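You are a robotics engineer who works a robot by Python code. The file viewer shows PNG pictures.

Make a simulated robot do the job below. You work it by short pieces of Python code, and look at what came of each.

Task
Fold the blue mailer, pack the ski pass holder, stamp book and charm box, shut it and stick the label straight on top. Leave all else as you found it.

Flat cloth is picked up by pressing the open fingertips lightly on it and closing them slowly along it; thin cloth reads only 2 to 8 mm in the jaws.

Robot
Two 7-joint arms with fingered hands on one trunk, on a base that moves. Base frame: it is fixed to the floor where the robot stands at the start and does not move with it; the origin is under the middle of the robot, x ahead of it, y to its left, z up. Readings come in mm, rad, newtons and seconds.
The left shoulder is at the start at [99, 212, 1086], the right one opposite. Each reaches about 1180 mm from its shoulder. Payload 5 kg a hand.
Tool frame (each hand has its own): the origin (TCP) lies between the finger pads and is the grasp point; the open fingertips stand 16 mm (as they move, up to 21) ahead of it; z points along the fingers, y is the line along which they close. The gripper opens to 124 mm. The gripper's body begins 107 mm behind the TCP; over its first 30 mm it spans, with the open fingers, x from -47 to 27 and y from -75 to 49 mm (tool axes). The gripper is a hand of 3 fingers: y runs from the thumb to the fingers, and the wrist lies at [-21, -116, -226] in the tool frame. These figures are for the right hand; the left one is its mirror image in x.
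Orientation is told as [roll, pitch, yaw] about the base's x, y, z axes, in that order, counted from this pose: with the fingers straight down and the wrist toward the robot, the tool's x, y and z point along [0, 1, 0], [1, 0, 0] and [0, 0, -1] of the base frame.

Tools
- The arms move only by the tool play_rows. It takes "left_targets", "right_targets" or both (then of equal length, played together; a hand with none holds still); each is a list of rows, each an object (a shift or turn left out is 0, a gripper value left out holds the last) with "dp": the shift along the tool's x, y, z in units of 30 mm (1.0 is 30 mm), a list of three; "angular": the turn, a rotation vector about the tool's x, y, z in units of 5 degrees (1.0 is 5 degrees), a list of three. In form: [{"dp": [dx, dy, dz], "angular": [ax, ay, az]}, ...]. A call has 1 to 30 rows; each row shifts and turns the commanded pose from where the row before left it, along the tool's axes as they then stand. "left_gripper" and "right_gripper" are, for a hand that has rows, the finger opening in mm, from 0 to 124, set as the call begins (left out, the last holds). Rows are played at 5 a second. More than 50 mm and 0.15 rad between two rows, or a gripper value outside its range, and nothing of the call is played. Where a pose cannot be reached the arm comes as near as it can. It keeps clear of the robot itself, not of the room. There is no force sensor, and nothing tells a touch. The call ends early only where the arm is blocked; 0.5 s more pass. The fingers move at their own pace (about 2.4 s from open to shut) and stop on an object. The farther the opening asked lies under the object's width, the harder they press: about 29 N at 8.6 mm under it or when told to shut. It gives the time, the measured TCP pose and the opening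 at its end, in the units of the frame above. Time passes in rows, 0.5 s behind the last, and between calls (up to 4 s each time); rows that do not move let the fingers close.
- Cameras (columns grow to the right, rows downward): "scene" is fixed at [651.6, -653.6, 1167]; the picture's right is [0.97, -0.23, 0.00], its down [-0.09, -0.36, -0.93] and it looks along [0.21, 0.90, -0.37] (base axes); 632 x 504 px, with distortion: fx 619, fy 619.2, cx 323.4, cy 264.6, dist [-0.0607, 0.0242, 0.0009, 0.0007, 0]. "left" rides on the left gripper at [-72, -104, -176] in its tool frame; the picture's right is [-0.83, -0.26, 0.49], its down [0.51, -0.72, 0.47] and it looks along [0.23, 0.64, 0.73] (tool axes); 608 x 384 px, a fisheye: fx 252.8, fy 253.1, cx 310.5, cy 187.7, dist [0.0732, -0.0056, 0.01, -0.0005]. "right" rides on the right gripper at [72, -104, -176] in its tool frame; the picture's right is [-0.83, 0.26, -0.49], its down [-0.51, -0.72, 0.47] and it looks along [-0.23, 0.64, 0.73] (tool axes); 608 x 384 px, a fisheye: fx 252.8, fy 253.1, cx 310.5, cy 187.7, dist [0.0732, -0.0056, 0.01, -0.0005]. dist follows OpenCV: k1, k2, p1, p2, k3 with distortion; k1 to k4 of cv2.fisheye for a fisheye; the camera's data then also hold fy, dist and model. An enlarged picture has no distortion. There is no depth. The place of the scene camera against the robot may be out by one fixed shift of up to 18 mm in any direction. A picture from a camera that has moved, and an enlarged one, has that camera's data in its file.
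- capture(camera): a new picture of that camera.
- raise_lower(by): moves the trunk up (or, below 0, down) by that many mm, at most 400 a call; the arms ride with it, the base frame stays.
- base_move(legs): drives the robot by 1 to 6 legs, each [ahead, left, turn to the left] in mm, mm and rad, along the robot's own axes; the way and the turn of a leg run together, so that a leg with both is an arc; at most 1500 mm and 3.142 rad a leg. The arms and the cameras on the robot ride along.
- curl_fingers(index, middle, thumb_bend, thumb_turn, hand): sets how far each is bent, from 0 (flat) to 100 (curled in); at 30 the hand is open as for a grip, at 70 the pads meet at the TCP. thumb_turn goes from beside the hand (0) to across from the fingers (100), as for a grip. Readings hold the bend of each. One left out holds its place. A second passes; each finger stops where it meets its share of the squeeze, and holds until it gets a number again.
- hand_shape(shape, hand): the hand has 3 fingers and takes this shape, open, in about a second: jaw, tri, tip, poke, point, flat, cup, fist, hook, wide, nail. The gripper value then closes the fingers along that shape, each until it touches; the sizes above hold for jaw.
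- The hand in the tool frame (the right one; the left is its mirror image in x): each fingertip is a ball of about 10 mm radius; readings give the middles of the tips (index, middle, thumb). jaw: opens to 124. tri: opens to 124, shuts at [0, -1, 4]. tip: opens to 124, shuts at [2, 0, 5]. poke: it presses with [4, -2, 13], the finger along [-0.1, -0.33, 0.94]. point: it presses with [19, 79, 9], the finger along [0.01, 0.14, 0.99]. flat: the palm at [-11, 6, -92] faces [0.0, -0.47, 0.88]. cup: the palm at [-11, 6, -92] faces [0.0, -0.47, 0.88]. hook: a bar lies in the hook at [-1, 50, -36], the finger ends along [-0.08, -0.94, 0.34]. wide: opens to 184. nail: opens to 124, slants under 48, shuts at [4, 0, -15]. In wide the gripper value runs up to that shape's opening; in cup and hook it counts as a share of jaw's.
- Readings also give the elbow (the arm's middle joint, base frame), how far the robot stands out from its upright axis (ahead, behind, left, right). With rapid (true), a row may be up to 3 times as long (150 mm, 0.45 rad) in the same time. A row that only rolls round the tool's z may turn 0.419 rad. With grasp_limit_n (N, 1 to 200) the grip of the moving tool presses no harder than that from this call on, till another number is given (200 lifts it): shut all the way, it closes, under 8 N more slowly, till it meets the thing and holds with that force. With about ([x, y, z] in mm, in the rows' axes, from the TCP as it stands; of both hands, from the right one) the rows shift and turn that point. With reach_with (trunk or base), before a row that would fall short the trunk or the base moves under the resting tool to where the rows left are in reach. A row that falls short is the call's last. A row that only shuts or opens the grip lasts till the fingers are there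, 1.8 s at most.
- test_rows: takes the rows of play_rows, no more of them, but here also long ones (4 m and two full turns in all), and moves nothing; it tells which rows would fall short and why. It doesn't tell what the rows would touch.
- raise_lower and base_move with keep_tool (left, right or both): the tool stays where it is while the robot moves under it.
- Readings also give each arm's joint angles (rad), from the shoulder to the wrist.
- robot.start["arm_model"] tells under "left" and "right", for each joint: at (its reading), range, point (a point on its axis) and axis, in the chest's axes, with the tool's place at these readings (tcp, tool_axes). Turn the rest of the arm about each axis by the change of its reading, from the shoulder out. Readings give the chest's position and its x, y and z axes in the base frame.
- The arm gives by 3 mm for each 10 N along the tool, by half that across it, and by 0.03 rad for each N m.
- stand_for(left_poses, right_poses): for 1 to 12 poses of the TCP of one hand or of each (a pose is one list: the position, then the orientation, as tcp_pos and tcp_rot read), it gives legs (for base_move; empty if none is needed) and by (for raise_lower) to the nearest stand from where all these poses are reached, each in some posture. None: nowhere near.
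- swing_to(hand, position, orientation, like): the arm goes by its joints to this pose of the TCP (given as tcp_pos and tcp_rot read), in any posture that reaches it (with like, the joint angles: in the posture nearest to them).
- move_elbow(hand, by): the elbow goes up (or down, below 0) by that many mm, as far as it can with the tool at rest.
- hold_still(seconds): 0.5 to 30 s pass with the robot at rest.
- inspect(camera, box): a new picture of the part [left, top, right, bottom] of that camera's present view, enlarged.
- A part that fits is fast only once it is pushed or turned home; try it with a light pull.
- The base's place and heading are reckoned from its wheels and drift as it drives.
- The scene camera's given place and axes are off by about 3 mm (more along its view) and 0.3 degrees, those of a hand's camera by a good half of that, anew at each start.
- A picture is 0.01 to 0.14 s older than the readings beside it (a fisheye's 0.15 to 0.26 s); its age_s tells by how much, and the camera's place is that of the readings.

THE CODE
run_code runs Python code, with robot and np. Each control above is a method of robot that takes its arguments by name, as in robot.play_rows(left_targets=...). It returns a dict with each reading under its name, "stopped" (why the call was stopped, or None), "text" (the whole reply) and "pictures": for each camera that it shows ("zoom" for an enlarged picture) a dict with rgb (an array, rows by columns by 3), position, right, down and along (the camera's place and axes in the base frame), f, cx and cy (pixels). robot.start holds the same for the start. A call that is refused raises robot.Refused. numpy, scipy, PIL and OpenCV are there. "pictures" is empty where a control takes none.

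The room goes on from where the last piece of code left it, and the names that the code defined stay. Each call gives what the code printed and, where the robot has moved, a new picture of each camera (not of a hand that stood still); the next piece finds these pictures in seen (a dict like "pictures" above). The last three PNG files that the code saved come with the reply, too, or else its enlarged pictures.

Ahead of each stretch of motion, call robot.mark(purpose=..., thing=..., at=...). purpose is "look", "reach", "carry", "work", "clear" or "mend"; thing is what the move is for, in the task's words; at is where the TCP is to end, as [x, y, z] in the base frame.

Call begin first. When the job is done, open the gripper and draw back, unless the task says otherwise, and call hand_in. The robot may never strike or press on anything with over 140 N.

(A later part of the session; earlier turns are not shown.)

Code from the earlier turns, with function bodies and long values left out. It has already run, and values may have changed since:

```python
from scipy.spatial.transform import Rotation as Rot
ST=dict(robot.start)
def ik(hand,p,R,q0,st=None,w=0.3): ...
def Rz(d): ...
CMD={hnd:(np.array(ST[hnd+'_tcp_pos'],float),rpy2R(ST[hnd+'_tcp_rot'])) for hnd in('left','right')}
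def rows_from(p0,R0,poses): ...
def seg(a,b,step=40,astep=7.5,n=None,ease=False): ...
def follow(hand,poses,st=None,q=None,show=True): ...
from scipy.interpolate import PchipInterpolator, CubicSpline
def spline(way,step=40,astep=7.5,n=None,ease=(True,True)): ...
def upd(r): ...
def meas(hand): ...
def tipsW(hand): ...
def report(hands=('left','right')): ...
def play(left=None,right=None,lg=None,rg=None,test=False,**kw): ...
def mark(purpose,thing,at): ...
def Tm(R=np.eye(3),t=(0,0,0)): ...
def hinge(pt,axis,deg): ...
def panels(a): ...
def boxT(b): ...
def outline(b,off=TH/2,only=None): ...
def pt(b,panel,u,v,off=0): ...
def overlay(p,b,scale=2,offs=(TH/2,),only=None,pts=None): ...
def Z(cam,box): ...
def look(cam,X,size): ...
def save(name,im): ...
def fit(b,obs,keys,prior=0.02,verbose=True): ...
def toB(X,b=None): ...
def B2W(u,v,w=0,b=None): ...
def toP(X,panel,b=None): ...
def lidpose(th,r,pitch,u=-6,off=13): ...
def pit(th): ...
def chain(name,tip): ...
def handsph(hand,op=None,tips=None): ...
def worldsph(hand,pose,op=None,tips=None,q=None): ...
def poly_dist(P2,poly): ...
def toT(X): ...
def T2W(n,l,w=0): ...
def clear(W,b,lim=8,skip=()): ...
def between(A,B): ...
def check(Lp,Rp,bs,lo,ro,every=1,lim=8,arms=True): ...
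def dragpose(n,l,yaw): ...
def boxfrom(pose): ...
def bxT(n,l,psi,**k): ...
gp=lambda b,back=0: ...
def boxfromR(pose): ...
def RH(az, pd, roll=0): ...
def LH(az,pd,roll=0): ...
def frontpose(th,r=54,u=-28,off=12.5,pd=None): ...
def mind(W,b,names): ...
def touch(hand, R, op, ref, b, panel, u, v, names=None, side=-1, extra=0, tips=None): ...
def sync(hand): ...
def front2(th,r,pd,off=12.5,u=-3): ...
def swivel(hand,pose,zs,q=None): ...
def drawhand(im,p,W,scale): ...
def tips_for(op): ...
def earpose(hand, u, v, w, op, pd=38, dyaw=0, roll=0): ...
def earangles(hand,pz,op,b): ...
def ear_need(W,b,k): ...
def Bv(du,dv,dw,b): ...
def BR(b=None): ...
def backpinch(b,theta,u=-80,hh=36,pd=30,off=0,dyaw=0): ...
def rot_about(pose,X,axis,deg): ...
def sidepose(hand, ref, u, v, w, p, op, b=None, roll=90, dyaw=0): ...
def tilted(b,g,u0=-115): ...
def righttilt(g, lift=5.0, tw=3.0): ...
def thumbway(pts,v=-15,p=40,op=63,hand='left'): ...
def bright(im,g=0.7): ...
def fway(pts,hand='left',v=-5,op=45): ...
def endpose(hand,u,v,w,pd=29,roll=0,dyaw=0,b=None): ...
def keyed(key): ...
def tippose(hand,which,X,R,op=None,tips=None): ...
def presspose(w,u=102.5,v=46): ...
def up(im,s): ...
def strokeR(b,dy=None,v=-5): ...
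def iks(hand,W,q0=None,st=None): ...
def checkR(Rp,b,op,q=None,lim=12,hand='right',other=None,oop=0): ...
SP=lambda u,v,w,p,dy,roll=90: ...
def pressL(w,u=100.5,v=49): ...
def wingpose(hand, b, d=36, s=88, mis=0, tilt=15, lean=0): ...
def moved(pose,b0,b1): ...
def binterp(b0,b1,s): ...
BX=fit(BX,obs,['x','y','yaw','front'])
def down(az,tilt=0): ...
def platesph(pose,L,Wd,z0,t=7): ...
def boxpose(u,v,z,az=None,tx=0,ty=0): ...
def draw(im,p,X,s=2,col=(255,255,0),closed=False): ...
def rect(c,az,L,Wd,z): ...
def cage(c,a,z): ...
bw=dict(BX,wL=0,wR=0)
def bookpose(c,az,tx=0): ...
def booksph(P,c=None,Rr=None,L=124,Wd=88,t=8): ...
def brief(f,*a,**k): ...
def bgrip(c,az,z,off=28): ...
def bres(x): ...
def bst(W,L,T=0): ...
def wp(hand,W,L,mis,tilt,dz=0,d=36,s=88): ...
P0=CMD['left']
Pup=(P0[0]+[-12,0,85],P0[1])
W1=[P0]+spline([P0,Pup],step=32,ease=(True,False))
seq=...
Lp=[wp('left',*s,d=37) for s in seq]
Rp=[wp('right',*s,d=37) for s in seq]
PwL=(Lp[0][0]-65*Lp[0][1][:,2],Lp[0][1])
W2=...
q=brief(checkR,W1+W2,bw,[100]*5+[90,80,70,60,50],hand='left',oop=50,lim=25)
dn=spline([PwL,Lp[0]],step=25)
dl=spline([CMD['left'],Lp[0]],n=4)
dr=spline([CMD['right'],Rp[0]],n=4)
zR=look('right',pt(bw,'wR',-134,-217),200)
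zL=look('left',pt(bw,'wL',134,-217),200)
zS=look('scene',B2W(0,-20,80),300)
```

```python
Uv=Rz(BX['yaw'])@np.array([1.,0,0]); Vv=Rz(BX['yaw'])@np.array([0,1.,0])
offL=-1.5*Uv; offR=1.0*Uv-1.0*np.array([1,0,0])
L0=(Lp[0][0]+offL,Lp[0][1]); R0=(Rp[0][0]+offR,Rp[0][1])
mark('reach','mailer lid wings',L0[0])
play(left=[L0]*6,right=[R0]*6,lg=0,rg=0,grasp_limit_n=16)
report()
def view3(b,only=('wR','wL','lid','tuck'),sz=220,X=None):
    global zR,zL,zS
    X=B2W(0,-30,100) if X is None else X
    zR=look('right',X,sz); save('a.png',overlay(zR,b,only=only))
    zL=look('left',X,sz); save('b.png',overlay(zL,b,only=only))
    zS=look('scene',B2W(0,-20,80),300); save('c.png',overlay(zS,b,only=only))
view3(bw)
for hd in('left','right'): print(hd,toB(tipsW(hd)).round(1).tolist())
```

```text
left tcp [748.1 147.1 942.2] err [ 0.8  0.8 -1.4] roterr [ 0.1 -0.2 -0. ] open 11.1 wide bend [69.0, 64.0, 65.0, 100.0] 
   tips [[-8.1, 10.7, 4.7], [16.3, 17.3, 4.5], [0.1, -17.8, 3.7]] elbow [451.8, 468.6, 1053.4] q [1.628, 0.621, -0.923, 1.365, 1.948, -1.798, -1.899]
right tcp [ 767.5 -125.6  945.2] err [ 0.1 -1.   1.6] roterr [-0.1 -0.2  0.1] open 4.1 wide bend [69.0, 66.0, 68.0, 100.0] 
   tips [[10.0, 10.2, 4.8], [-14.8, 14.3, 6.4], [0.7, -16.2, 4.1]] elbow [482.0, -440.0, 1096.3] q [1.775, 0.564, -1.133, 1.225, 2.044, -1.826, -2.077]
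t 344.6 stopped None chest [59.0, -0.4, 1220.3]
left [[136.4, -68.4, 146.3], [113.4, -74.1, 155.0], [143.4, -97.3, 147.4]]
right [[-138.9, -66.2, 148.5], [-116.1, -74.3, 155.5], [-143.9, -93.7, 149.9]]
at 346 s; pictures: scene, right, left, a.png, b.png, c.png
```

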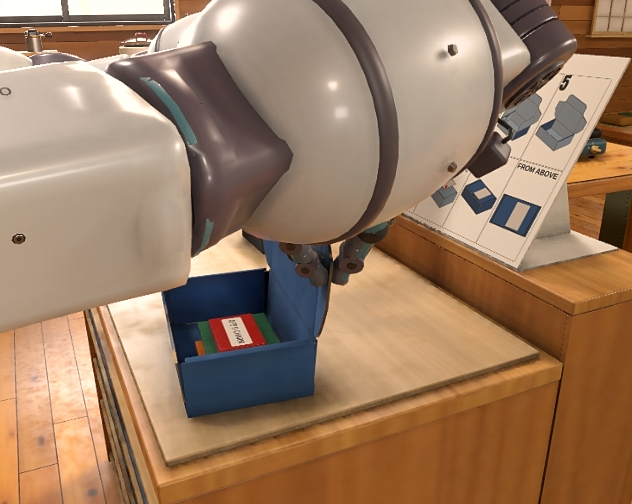

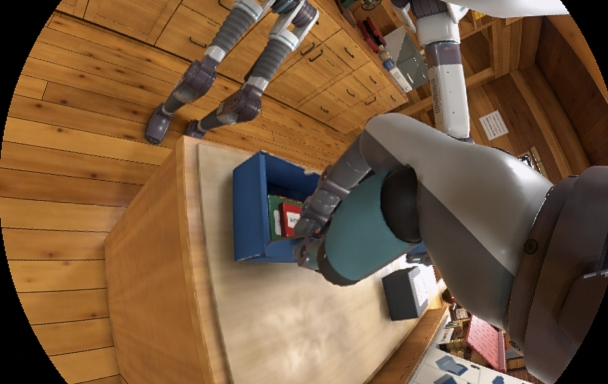

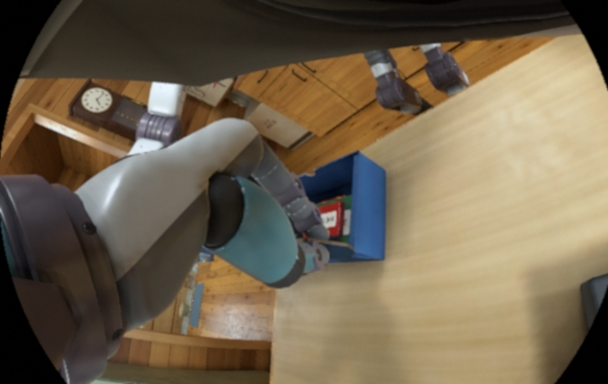

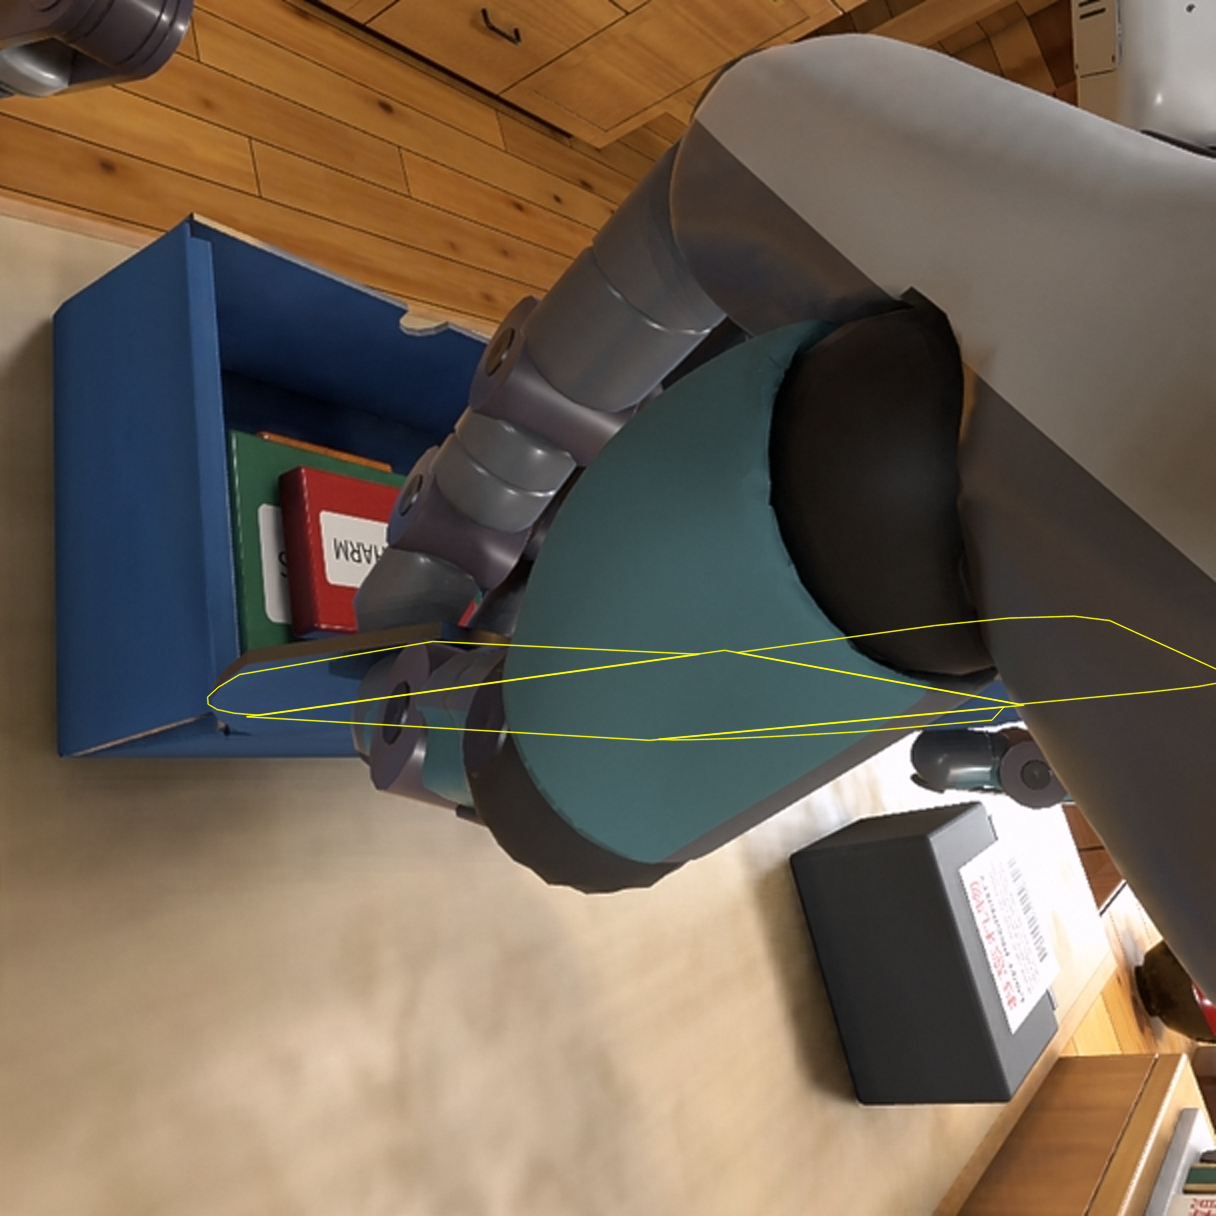

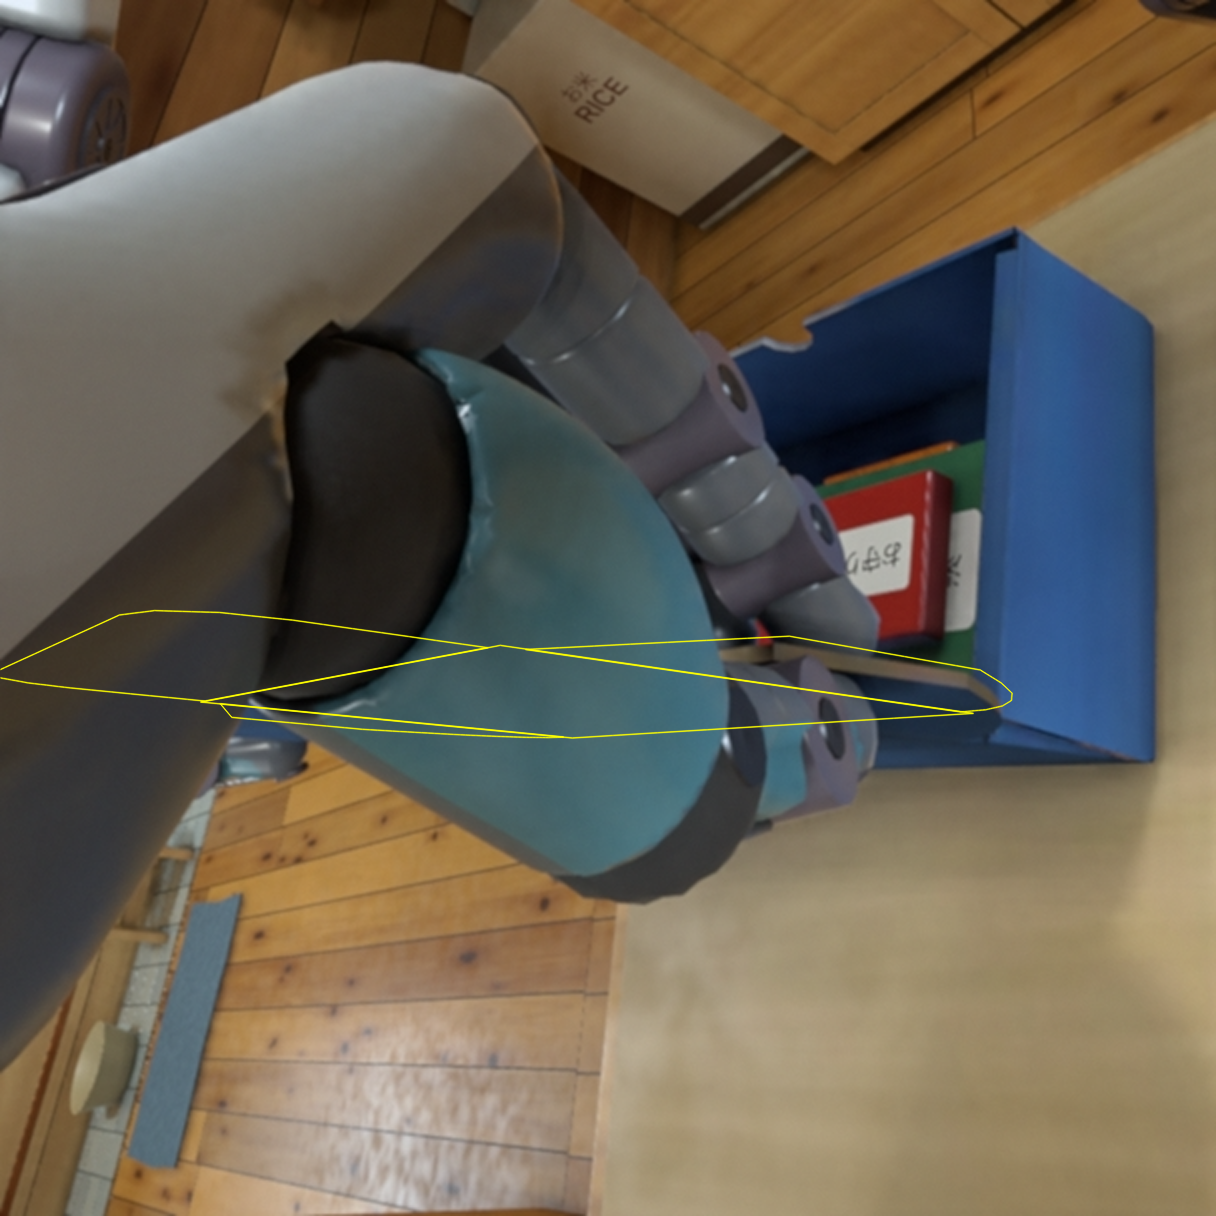

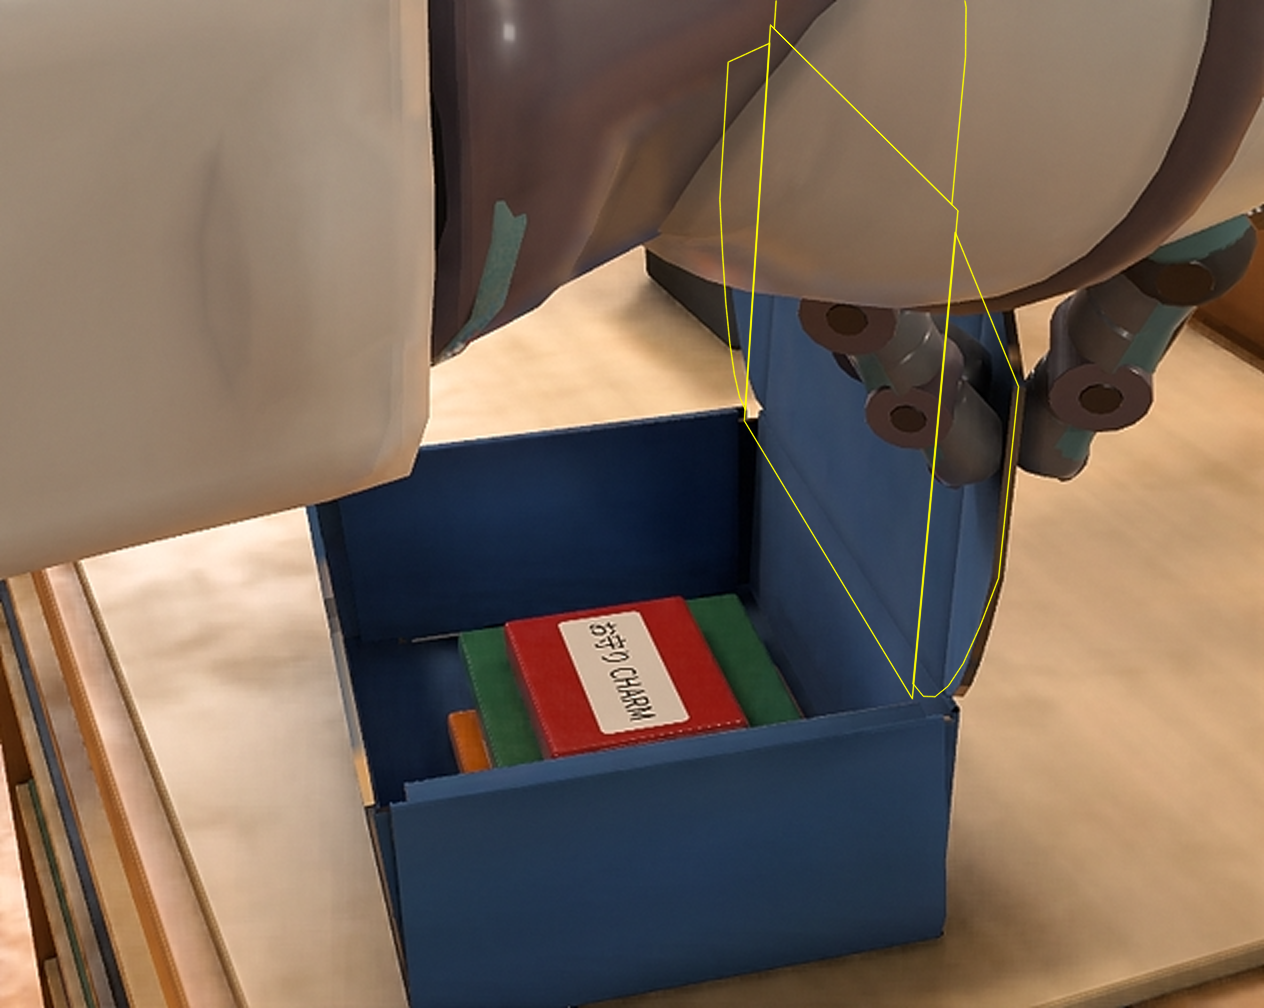

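```python
BX['x']+=6.5*np.cos(np.radians(4.5)); BX['y']+=0.5
def wpath(keys,n,d=37.5):
    K=np.array(keys,float); f=PchipInterpolator(np.linspace(0,1,len(K)),K); S=f(np.linspace(0,1,n+1))
    return S,[wp('left',*s,d=d) for s in S],[wp('right',*s,d=d) for s in S]
S,Lq,Rq=wpath([(13,0,15,22),(32,0.5,12,20.5),(53,2,10,19),(73,4.5,8,17.5),(89,8,6,16),(98,13,4,15)],12)
eL=CMD['left'][0]-Lq[0][0]; eR=CMD['right'][0]-Rq[0][0]; print(eL,eR)
offL=eL.copy(); offR=eR.copy()
dzs=np.r_[0,-0.8,-1.2,[-1.5]*10]
Lq=[(p+offL+[0,0,dz],R) for (p,R),dz in zip(Lq,dzs)]; Rq=[(p+offR+[0,0,dz],R) for (p,R),dz in zip(Rq,dzs)]
print([round(np.degrees(Rot.from_matrix(Lq[i+1][1]@Lq[i][1].T).magnitude()),1) for i in range(12)])
play(left=Lq[1:],right=Rq[1:],test=True)
```

```text
[ 2.  -0.9 -0.9] [ 0.8  0.7 -0.9]
[np.float64(6.3), np.float64(6.8), np.float64(7.5), np.float64(8.1), np.float64(7.9), np.float64(7.8), np.float64(7.3), np.float64(6.6), np.float64(6.0), np.float64(4.5), np.float64(3.6), np.float64(2.9)]
every row is in reach
left fingertips at the last pose, as now bent (base frame): [[698.0, 90.0, 928.0], [720.0, 88.0, 938.0], [699.0, 108.0, 932.0]]
right fingertips at the last pose, as now bent (base frame): [[708.0, -77.0, 932.0], [732.0, -73.0, 939.0], [713.0, -95.0, 935.0]]
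at 346 s; pictures: scene
```

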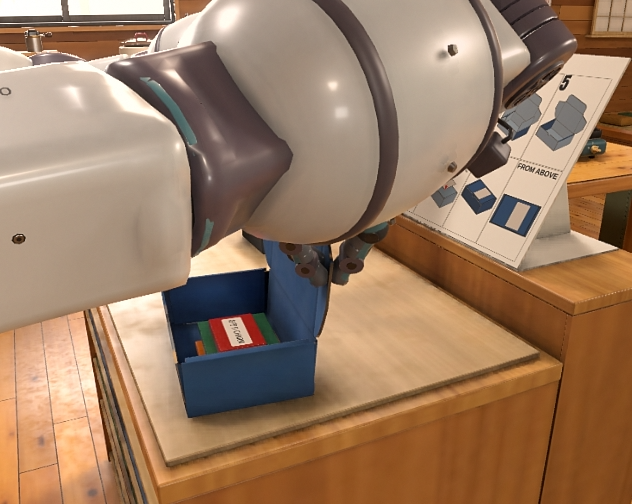

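```python
mark('work','mailer lid wings',Lq[-1][0])
play(left=Lq[1:]+[Lq[-1]],right=Rq[1:]+[Rq[-1]])
report()
bcur=bst(98,13); view3(bcur,only=None)
for hd in('left','right'): print(hd,toB(tipsW(hd)).round(1).tolist())
```

```text
left tcp [700.1  97.2 935.7] err [-0.4  0.2 -0.6] roterr [-0.1 -0.4  0.4] open 4.4 wide bend [71.0, 70.0, 68.0, 100.0] 
   tips [[-6.8, 5.4, 4.6], [15.4, 11.7, 1.5], [0.0, -11.8, 3.6]] elbow [368.7, 550.7, 1036.3] q [1.496, 0.855, -0.986, 2.079, 1.103, -1.107, -0.311]
right tcp [713.8 -83.3 937.7] err [ 0.3 -0.2  1.4] roterr [-0.1 -0.3 -0.2] open 5.0 wide bend [71.0, 71.0, 67.0, 100.0] 
   tips [[8.7, 4.5, 4.1], [-14.9, 8.4, 3.4], [1.6, -12.2, 1.7]] elbow [387.3, -556.9, 1091.5] q [1.682, 0.878, -1.197, 1.997, 1.306, -0.965, -0.494]
t 348.4 stopped None chest [59.4, -0.7, 1218.8]
left [[83.9, -19.8, 139.2], [82.2, -40.0, 150.7], [102.0, -21.9, 142.2]]
right [[-84.8, -17.3, 140.9], [-85.7, -39.2, 150.6], [-102.4, -19.3, 145.4]]
at 348 s; pictures: scene, right, left, a.png, b.png, c.png
```

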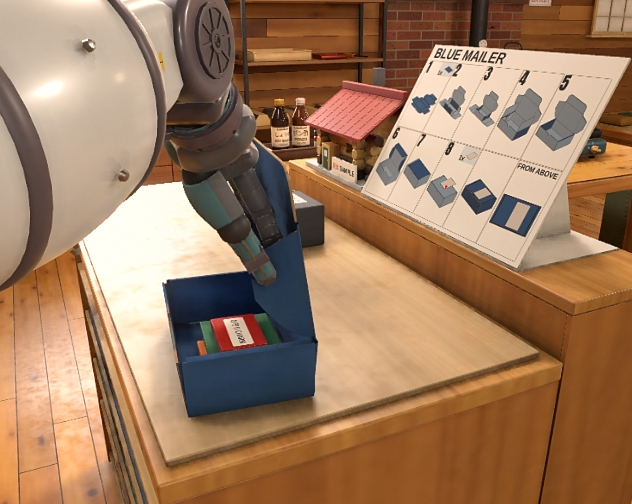

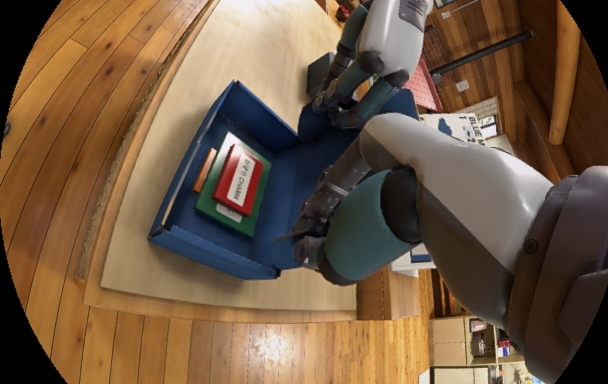

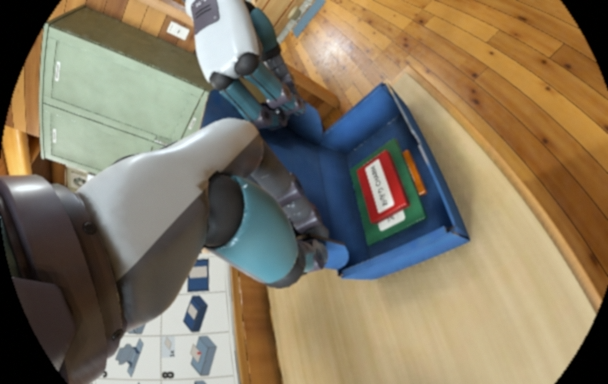

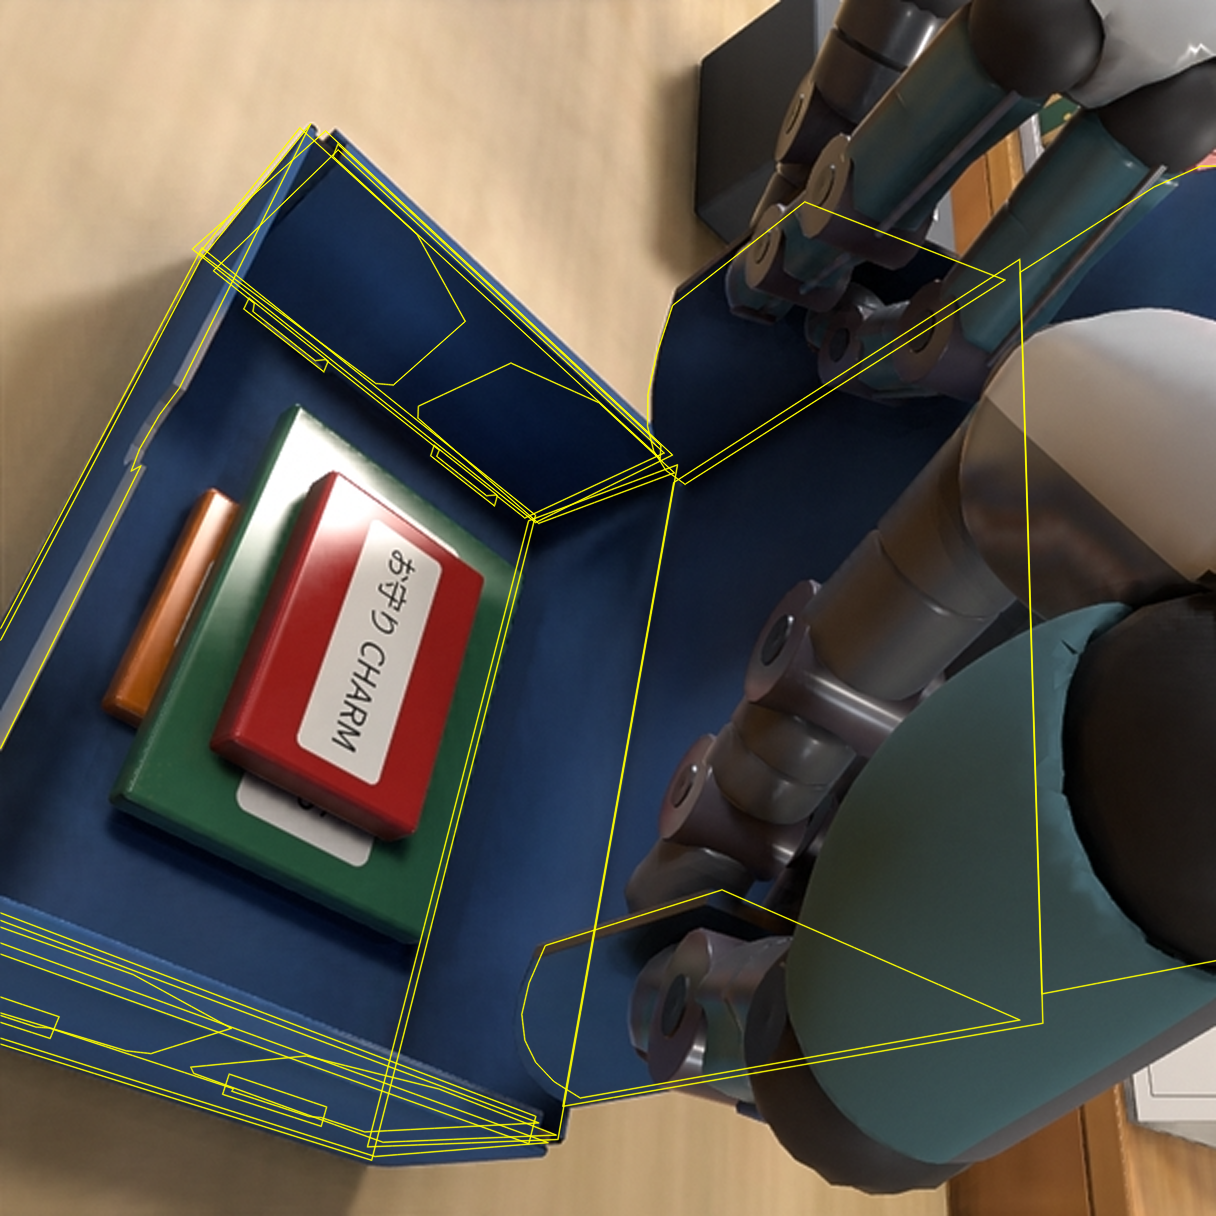

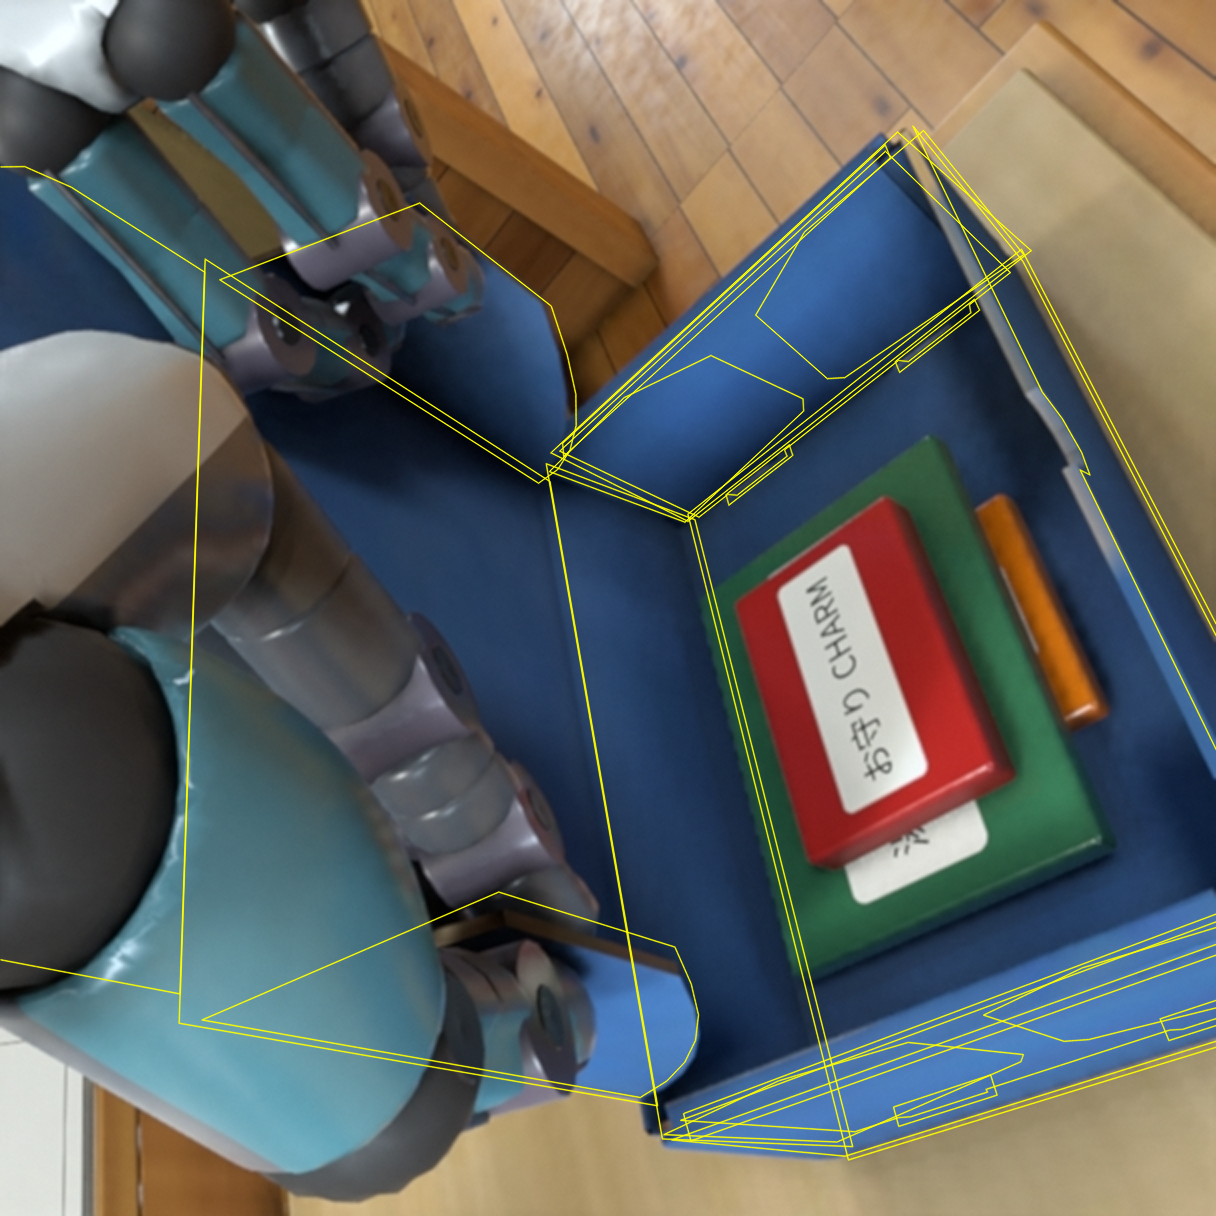

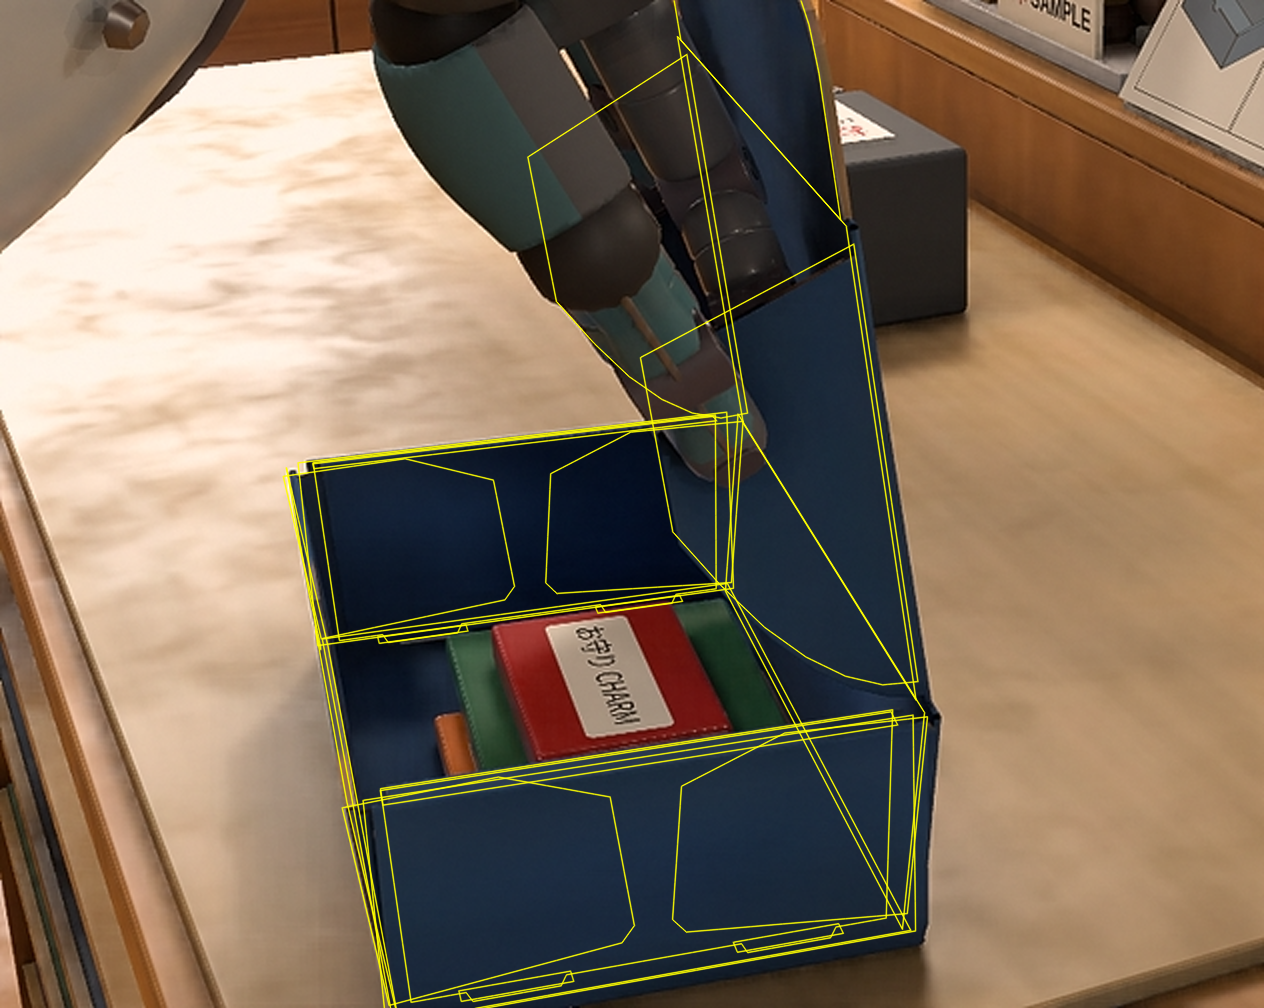

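```python
S,Lq,Rq=wpath([(98,13,4,15),(100.5,21,2,15),(101,29,2,14),(101,38,2,13.5)],5)
Lq=[(p+offL+[0,0,-1.5],R) for (p,R) in Lq]; Rq=[(p+offR+[0,0,-1.5],R) for (p,R) in Rq]
mark('work','mailer lid',Lq[-1][0])
play(left=Lq[1:]+[Lq[-1]],right=Rq[1:]+[Rq[-1]])
report()
bcur=bst(101,38); view3(bcur,X=B2W(0,-30,70))
for hd in('left','right'): print(hd,toB(tipsW(hd)).round(1).tolist())
```

```text
left tcp [668.3  90.9 907.7] err [-1.1 -1.7  0.8] roterr [-0.4 -0.4  0.1] open 3.7 wide bend [71.0, 70.0, 68.0, 100.0] 
   tips [[-6.8, 5.4, 4.6], [15.4, 11.7, 1.5], [0.0, -11.8, 3.6]] elbow [302.3, 574.2, 989.3] q [1.241, 0.927, -0.986, 2.306, 0.464, -0.913, -0.168]
right tcp [681.4 -82.9 910. ] err [-0.7  0.7  3.1] roterr [ 0.3 -0.1  0.2] open 3.9 wide bend [71.0, 71.0, 68.0, 100.0] 
   tips [[9.0, 6.4, 2.9], [-14.5, 6.0, 2.4], [-0.1, -12.4, 3.3]] elbow [316.7, -594.5, 1042.4] q [1.438, 0.99, -1.175, 2.238, 0.644, -0.709, -0.278]
t 350.0 stopped None chest [59.7, -0.6, 1219.2]
left [[79.9, 9.4, 110.6], [78.7, -4.6, 129.2], [98.2, 8.8, 113.9]]
right [[-79.7, 12.4, 112.7], [-85.3, -3.1, 129.4], [-100.0, 9.5, 116.4]]
at 350 s; pictures: scene, right, left, a.png, b.png, c.png
```

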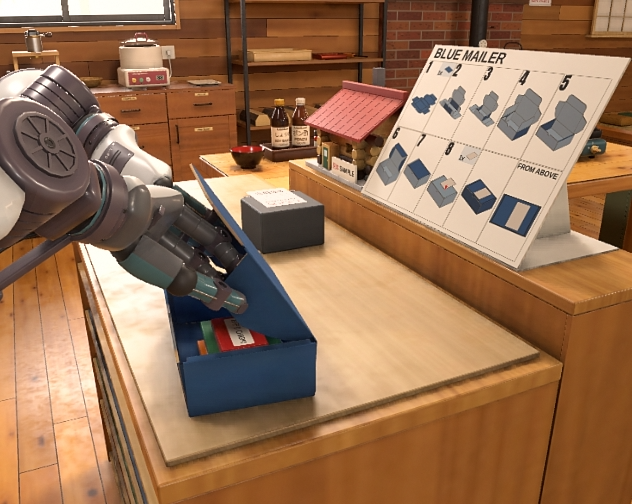

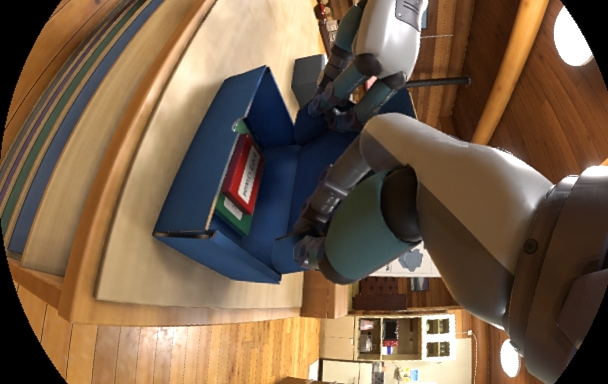

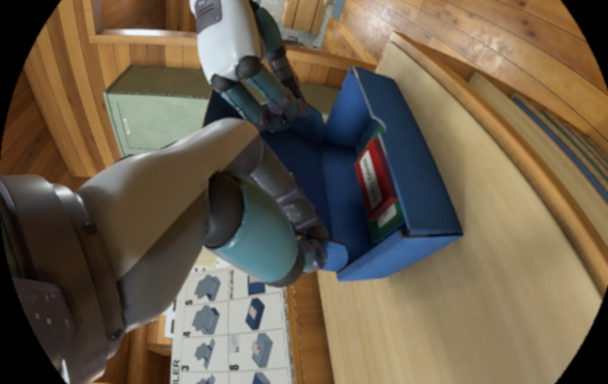

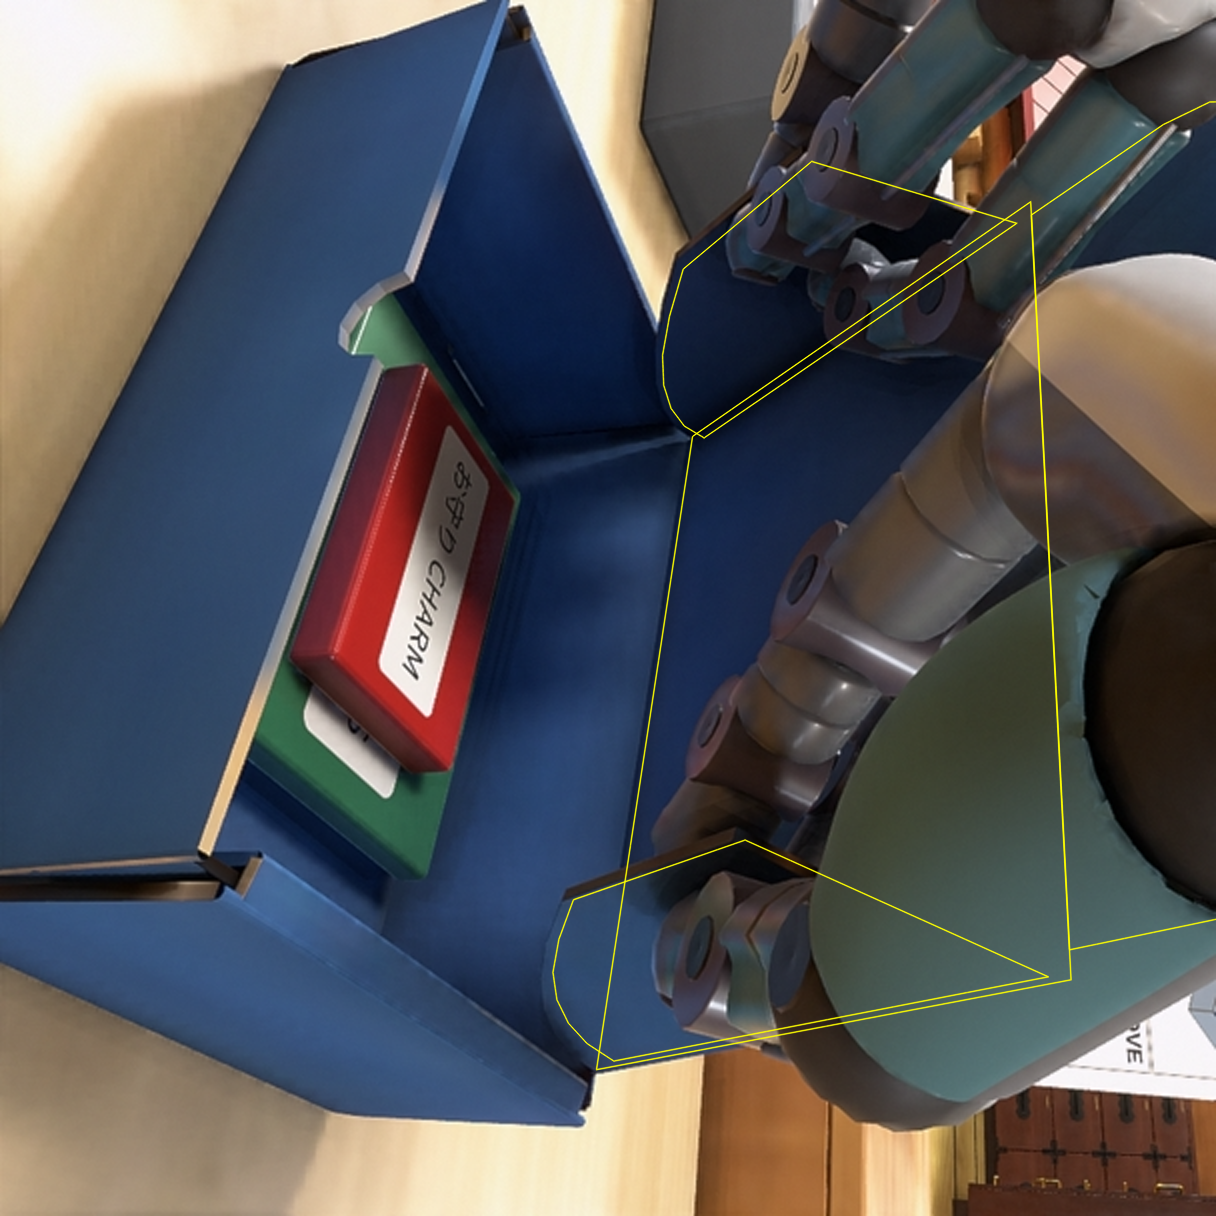

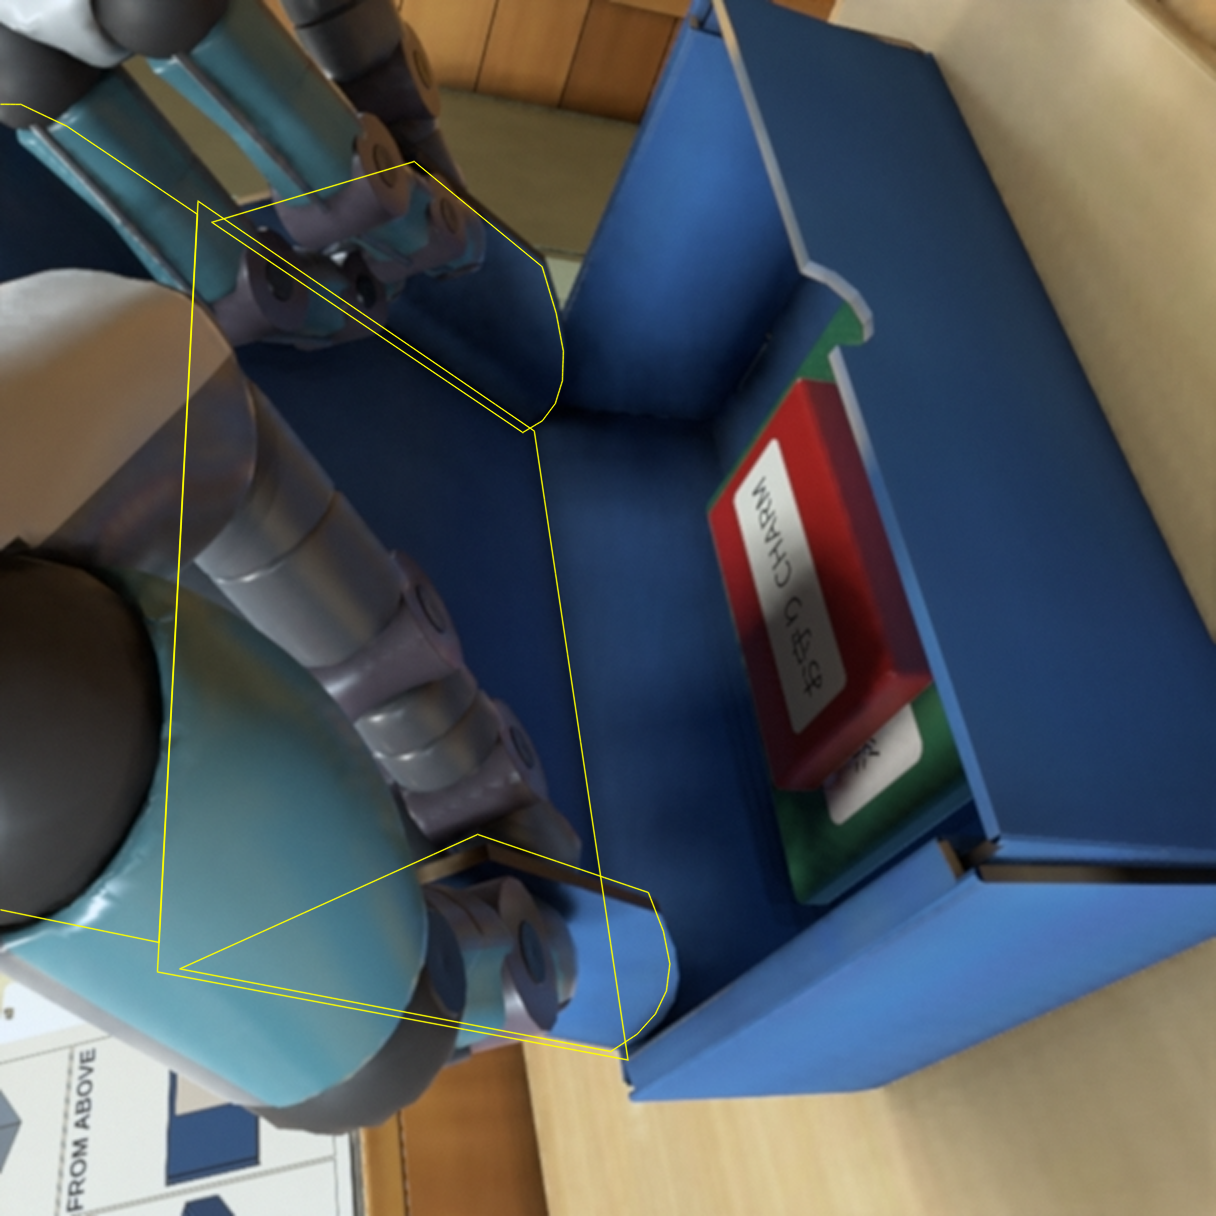

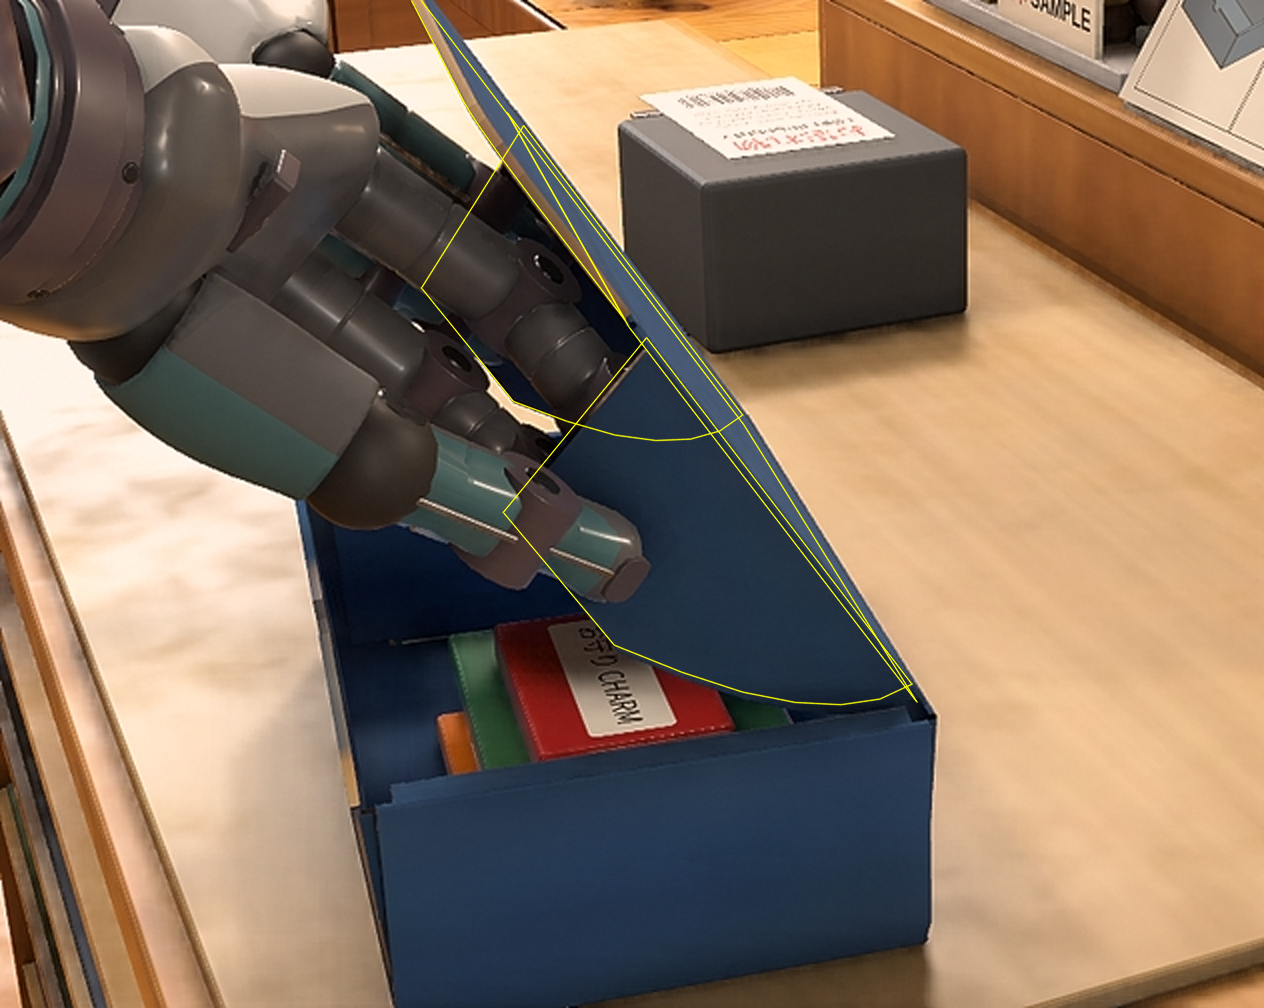

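```python
S,Lq,Rq=wpath([(101,38,2,13.5),(100,45,2,13.3),(98,52,2,13),(93,57,3,13)],4)
Lq=[(p+offL+[0,0,-1.5],R) for (p,R) in Lq]; Rq=[(p+offR+[0,0,-1.5],R) for (p,R) in Rq]
ql=np.array(ST['left_joint angles']); qr=np.array(ST['right_joint angles'])
for s,pl,pr in zip(S,Lq,Rq):
    ql,el=ik('left',*pl,ql); qr,er=ik('right',*pr,qr); b=bst(s[0],s[1])
    A=worldsph('left',pl,3,q=ql); B=worldsph('right',pr,3,q=qr); print(s.round(),clear(A,b,10,skip=('wL',)),clear(B,b,10,skip=('wR',)),between(A,B),round(el),round(er),ql.round(1),qr.round(1))
zt=Lq[-1][1][:,2]
back=[(Lq[-1][0]-zt*d,Lq[-1][1]) for d in (25,50)]; backR=[(Rq[-1][0]-Rq[-1][1][:,2]*d,Rq[-1][1]) for d in (25,50,80,110)]
play(left=Lq[1:]+back,right=Rq[1:]+backR,test=True)
```

```text
[101.  38.   2.  14.] {'lid:middle': 8, 'tuck:middle': 10} {'lid:middle': 8} (65, 'index', 'index') 0 0 [ 1.2  0.9 -1.   2.3  0.5 -0.9 -0.2] [ 1.4  1.  -1.2  2.2  0.6 -0.7 -0.3]
[100.  43.   2.  13.] {'lid:middle': 8} {'lid:middle': 9} (66, 'index', 'index') 0 0 [ 1.2  0.9 -1.   2.3  0.3 -0.9 -0.2] [ 1.4  1.  -1.2  2.3  0.5 -0.7 -0.2]
[99. 49.  2. 13.] {'lid:middle': 9} {'lid:middle': 10} (68, 'middle', 'middle') 0 0 [ 1.2  1.  -1.   2.3  0.2 -0.8 -0.1] [ 1.3  1.  -1.2  2.3  0.3 -0.6 -0.2]
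[97. 53.  2. 13.] {} {} (70, 'middle', 'middle') 0 0 [ 1.1  1.  -1.1  2.3  0.  -0.8 -0.1] [ 1.3  1.  -1.2  2.3  0.1 -0.5 -0.1]
[93. 57.  3. 13.] {'oL:thumb': 8, 'sL:thumb': 8, 'iL:thumb': 8} {'oR:thumb': 8, 'sR:thumb': 8, 'iR:thumb': 8} (74, 'middle', 'middle') 0 0 [ 1.1  1.  -1.1  2.3 -0.  -0.7 -0.1] [ 1.3  1.  -1.2  2.3  0.  -0.5 -0.1]
right hand would fall short: row 8 (row 8: joint 4 at its end (1 is at the shoulder); short by 7.0 mm and 0.0 rad; the last pose is in reach with the trunk moved by 50.0 mm; with reach_with the robot looks for a place from which the rows are in reach)
left fingertips at the last pose, as now bent (base frame): [[612.0, 86.0, 889.0], [620.0, 83.0, 911.0], [611.0, 104.0, 895.0]]
right fingertips at the last pose, as now bent (base frame): [[568.0, -89.0, 917.0], [579.0, -89.0, 938.0], [573.0, -107.0, 923.0]]
at 350 s; pictures: scene
```

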